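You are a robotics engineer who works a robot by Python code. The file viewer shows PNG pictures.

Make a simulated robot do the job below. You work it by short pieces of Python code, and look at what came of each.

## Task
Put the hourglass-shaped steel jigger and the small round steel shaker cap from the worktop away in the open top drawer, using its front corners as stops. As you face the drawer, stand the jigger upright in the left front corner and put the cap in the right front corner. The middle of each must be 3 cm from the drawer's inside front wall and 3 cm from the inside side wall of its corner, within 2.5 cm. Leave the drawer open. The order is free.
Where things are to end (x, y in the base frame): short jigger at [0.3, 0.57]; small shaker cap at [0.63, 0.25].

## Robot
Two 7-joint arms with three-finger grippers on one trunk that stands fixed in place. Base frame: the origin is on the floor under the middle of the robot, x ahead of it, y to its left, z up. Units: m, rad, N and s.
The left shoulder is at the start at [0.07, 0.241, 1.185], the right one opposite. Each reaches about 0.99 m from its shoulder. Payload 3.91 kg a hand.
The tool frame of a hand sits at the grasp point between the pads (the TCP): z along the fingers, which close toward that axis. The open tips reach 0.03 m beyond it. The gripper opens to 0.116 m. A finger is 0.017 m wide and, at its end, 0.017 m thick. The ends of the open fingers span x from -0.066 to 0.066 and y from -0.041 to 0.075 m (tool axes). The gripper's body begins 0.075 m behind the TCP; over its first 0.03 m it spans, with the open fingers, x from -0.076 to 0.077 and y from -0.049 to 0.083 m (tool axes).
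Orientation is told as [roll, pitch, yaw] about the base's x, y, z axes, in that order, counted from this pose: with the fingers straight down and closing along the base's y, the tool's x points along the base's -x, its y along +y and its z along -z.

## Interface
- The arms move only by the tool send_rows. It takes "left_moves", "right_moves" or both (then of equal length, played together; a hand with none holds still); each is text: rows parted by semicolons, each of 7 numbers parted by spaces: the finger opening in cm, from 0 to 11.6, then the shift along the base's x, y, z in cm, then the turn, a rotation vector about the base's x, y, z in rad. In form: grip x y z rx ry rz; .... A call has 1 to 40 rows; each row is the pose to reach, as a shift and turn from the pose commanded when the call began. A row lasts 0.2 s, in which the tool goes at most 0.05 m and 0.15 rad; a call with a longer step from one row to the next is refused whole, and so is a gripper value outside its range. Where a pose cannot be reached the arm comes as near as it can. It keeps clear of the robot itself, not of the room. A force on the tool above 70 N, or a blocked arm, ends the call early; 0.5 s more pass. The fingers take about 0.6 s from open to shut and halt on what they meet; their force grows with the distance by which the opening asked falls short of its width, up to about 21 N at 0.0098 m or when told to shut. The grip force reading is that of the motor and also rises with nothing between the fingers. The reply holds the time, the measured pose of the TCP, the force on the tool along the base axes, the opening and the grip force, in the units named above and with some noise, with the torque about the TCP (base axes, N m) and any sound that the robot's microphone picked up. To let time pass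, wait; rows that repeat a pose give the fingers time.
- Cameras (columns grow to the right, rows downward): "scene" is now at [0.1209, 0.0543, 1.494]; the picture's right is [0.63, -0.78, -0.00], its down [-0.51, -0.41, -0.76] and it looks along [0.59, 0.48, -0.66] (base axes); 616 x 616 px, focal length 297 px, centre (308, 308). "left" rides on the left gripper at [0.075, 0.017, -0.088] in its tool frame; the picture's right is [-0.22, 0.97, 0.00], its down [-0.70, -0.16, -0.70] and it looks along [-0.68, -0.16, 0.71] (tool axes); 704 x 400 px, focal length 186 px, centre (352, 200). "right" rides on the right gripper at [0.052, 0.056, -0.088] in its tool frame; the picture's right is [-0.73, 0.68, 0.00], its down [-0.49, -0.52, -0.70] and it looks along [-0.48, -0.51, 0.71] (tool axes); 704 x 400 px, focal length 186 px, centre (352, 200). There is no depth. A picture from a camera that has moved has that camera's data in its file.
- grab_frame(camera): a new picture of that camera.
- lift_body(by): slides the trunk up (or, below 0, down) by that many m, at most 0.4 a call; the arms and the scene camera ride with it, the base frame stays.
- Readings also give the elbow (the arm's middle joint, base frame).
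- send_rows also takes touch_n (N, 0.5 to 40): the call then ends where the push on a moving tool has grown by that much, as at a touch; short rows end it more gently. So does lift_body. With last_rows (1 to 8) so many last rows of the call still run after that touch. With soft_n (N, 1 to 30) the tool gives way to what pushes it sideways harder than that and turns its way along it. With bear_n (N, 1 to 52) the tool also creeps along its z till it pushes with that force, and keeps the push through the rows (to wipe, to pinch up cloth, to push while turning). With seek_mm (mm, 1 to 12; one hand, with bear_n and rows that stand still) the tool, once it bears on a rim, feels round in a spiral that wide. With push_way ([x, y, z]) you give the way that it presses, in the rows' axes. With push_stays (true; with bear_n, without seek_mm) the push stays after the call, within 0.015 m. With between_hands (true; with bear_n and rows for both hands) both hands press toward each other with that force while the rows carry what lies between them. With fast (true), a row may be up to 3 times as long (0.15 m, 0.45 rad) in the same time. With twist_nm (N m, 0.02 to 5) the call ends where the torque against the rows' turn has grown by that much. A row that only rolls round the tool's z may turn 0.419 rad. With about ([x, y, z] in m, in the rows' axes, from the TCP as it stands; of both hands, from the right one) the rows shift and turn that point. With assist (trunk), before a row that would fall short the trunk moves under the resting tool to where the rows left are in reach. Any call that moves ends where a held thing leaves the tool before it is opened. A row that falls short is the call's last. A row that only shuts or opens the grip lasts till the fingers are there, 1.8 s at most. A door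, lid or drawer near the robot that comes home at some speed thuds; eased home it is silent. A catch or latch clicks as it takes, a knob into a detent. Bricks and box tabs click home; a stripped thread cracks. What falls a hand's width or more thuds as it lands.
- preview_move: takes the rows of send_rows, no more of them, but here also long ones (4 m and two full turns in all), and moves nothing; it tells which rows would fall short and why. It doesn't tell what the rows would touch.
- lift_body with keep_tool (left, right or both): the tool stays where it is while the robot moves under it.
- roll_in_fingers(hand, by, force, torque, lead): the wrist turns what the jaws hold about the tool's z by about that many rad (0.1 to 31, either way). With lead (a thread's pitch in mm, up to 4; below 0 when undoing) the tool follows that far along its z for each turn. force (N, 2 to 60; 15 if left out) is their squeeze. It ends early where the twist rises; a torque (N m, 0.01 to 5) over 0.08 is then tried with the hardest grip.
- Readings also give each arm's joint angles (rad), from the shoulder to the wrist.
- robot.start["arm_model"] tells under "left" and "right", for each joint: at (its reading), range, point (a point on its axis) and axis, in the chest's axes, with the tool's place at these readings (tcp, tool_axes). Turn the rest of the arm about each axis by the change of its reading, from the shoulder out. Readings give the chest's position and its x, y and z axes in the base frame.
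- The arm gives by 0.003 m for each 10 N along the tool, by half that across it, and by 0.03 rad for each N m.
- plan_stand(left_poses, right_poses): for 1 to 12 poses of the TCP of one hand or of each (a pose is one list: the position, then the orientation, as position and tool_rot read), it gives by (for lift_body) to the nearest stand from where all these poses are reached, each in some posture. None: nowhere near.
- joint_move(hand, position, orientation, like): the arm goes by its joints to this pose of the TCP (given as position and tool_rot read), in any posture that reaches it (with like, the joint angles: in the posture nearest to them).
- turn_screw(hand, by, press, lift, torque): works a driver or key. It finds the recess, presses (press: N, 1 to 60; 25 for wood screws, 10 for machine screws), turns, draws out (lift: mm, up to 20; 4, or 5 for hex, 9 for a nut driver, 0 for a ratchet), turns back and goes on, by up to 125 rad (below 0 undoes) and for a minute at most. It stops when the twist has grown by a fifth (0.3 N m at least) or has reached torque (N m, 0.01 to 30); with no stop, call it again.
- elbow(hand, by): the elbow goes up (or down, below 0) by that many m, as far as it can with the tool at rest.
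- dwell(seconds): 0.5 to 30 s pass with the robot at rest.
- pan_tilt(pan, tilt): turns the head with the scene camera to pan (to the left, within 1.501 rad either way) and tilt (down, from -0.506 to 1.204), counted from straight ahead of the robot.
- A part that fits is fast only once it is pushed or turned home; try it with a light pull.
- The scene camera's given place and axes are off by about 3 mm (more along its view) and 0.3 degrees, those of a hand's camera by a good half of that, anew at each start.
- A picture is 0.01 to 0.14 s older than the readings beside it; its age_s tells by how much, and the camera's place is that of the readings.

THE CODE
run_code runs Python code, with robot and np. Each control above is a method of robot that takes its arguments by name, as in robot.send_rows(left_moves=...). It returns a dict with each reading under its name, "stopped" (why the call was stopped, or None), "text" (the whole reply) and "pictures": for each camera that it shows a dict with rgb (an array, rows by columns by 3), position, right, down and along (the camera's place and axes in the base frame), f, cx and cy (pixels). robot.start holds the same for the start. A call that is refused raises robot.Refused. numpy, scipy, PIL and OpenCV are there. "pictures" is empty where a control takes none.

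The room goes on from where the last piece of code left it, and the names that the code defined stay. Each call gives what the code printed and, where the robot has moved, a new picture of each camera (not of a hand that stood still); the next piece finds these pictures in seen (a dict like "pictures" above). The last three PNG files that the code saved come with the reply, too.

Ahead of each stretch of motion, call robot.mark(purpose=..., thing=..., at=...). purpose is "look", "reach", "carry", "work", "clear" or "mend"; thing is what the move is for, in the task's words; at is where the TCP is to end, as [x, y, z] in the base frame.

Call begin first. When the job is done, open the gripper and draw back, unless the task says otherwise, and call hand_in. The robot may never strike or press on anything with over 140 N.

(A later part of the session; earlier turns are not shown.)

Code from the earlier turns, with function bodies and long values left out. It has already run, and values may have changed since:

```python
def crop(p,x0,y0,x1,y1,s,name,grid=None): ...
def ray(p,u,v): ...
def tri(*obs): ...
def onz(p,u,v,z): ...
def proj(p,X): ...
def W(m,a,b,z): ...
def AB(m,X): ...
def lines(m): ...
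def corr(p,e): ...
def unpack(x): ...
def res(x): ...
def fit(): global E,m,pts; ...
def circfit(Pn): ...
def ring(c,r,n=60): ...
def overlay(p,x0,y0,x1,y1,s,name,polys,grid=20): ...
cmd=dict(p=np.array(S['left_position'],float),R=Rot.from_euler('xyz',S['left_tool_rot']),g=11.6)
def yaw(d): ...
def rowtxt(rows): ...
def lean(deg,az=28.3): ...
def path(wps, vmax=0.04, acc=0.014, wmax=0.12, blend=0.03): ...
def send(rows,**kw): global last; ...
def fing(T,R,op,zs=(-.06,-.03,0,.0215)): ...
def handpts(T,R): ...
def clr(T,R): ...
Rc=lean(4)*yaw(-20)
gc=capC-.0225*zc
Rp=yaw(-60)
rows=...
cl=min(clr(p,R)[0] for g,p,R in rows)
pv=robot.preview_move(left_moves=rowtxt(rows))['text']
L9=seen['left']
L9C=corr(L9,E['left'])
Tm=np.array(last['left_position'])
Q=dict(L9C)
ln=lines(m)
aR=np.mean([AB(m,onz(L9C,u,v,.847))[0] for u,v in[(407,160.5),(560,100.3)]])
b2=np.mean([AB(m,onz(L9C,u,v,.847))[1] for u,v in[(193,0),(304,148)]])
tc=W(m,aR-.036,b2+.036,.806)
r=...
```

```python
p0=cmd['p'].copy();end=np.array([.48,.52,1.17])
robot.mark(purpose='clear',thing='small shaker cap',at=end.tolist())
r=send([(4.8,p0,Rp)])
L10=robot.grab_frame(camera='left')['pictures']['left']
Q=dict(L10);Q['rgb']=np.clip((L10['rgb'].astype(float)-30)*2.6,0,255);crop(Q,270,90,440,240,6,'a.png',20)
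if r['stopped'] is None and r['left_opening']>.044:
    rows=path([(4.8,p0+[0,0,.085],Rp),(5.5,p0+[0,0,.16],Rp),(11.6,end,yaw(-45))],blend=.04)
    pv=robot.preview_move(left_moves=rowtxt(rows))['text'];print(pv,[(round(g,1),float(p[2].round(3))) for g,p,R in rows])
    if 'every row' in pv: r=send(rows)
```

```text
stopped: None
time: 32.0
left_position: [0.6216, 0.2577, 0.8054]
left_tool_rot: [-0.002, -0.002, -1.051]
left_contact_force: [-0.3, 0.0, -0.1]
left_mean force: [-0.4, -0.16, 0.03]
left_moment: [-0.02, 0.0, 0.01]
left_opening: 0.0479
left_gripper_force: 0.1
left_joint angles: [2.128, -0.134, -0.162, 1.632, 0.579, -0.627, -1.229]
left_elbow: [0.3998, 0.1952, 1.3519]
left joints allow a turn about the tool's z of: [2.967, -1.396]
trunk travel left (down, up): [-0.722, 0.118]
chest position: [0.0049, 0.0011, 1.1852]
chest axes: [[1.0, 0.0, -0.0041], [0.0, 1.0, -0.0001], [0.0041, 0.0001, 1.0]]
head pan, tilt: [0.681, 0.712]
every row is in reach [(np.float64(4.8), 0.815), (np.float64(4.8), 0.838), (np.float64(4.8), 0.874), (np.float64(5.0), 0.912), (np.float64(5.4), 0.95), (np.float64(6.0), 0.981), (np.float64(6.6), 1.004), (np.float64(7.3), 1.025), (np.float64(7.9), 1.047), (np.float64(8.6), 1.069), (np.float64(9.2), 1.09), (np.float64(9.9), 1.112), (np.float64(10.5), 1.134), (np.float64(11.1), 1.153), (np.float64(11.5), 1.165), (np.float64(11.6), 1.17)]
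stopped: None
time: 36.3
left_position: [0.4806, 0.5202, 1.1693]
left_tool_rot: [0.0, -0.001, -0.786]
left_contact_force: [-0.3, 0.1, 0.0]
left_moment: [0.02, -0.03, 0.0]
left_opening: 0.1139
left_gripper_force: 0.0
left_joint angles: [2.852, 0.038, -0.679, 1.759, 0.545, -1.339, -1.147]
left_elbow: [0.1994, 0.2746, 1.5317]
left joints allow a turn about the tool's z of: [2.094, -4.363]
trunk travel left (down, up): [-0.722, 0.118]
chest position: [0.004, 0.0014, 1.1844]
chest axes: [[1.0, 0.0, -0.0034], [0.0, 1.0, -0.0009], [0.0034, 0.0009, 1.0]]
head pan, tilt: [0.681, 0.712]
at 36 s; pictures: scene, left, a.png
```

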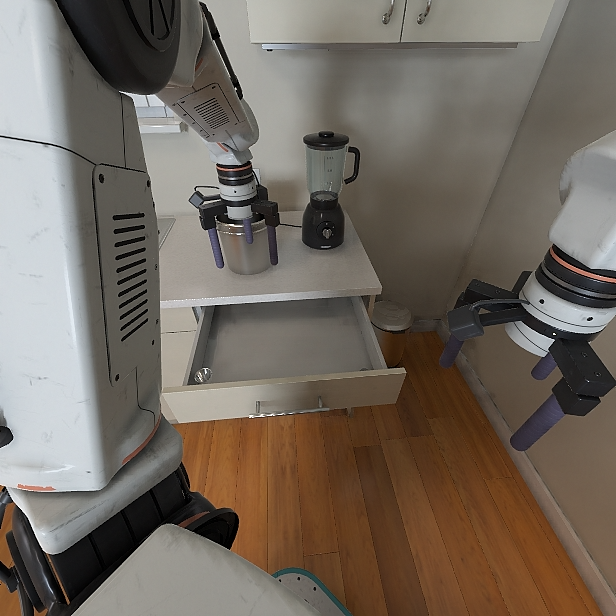

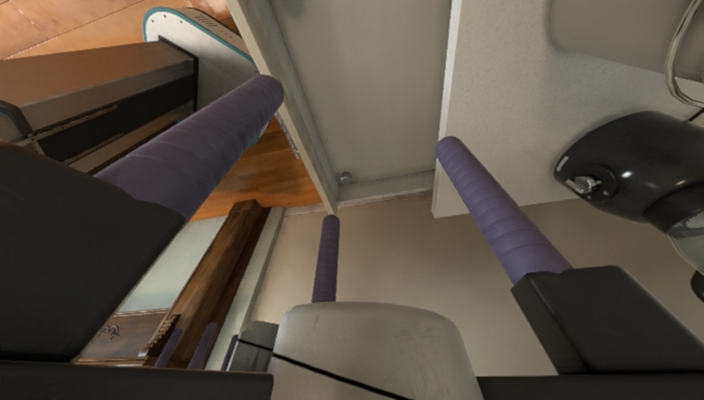

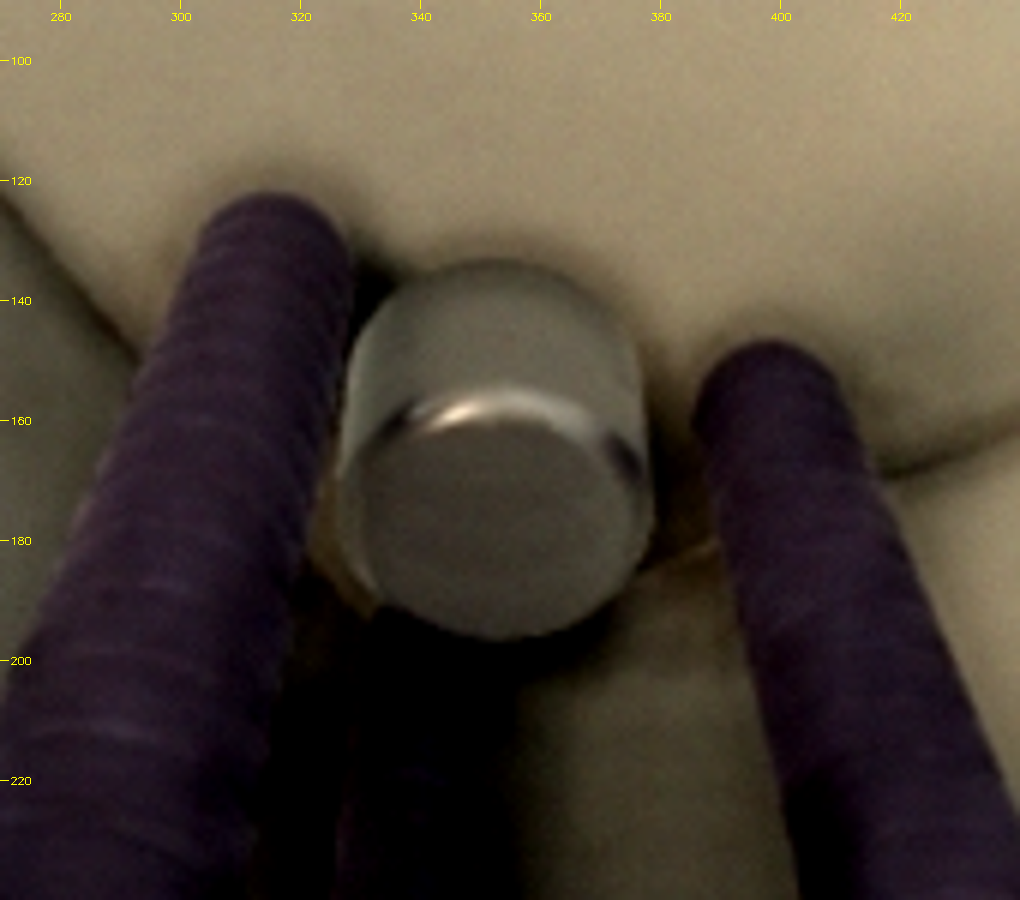

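```python
sF,LF=corr(seen['scene'],E['scene']),corr(seen['left'],E['left']);L10C=corr(L10,E['left'])
j=onz(sF,203,375,.8485);c=onz(LF,345.5,178.3,.783)
print('jigger',j,AB(m,j)-[m['aL'],m['b2']]);print('cap',c,AB(m,c)-[aR,b2])
cc=circfit([onz(L10C,u,v,.769) for u,v in [(328,152),(336,138),(352,133),(367,138),(376,151)]])[0]
print('cap close-up',cc,'side',AB(m,onz(L10C,430,165.5,.769))[0]-AB(m,cc)[0],'front',AB(m,cc)[1]-AB(m,onz(L10C,282,137,.769))[1])
crop(sF,155,190,425,430,4,'a.png',20)
overlay(LF,310,150,390,220,10,'b.png',[ring([cc[0],cc[1],.769],.0185),ring([cc[0],cc[1],.796],.018)],10)
```

```text
jigger [0.3096 0.5654 0.8485] [0.03677111 0.03611915]
cap [0.6182 0.259  0.783 ] [-0.03814036  0.0354631 ]
cap close-up [0.6207 0.2568 0.0187] side 0.03709719957088409 front 0.036685410496152704
at 36 s; pictures: a.png, b.png
```

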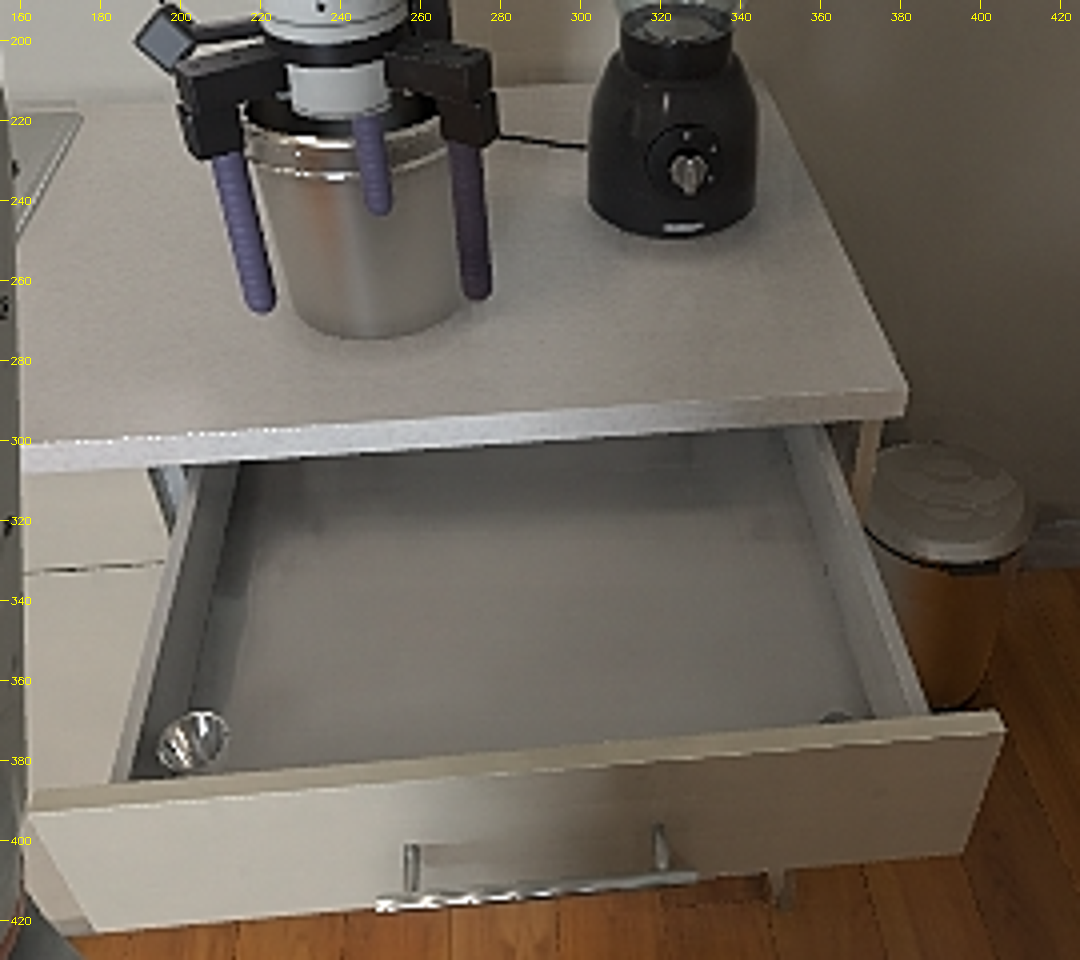

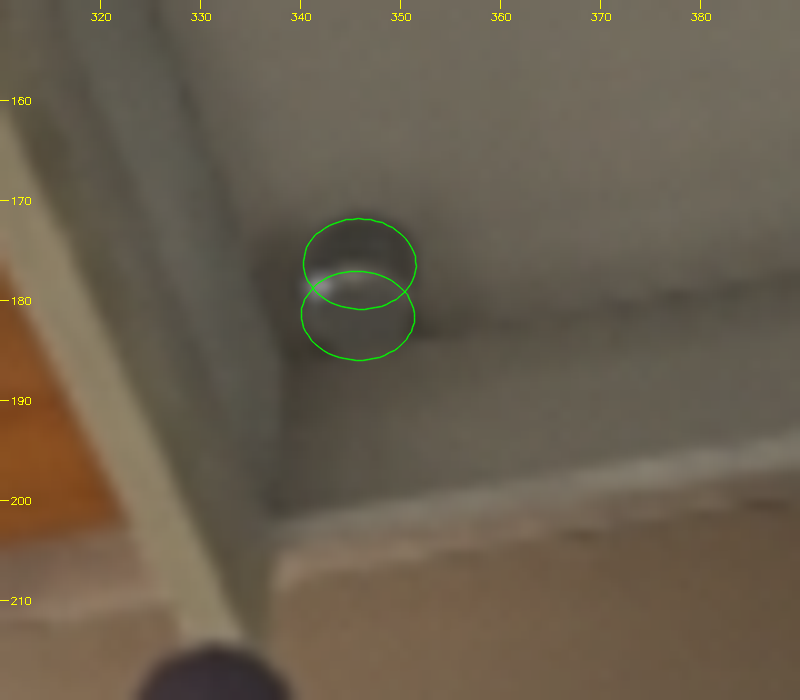

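Request:
hand_in()

```text
Handed in.
```

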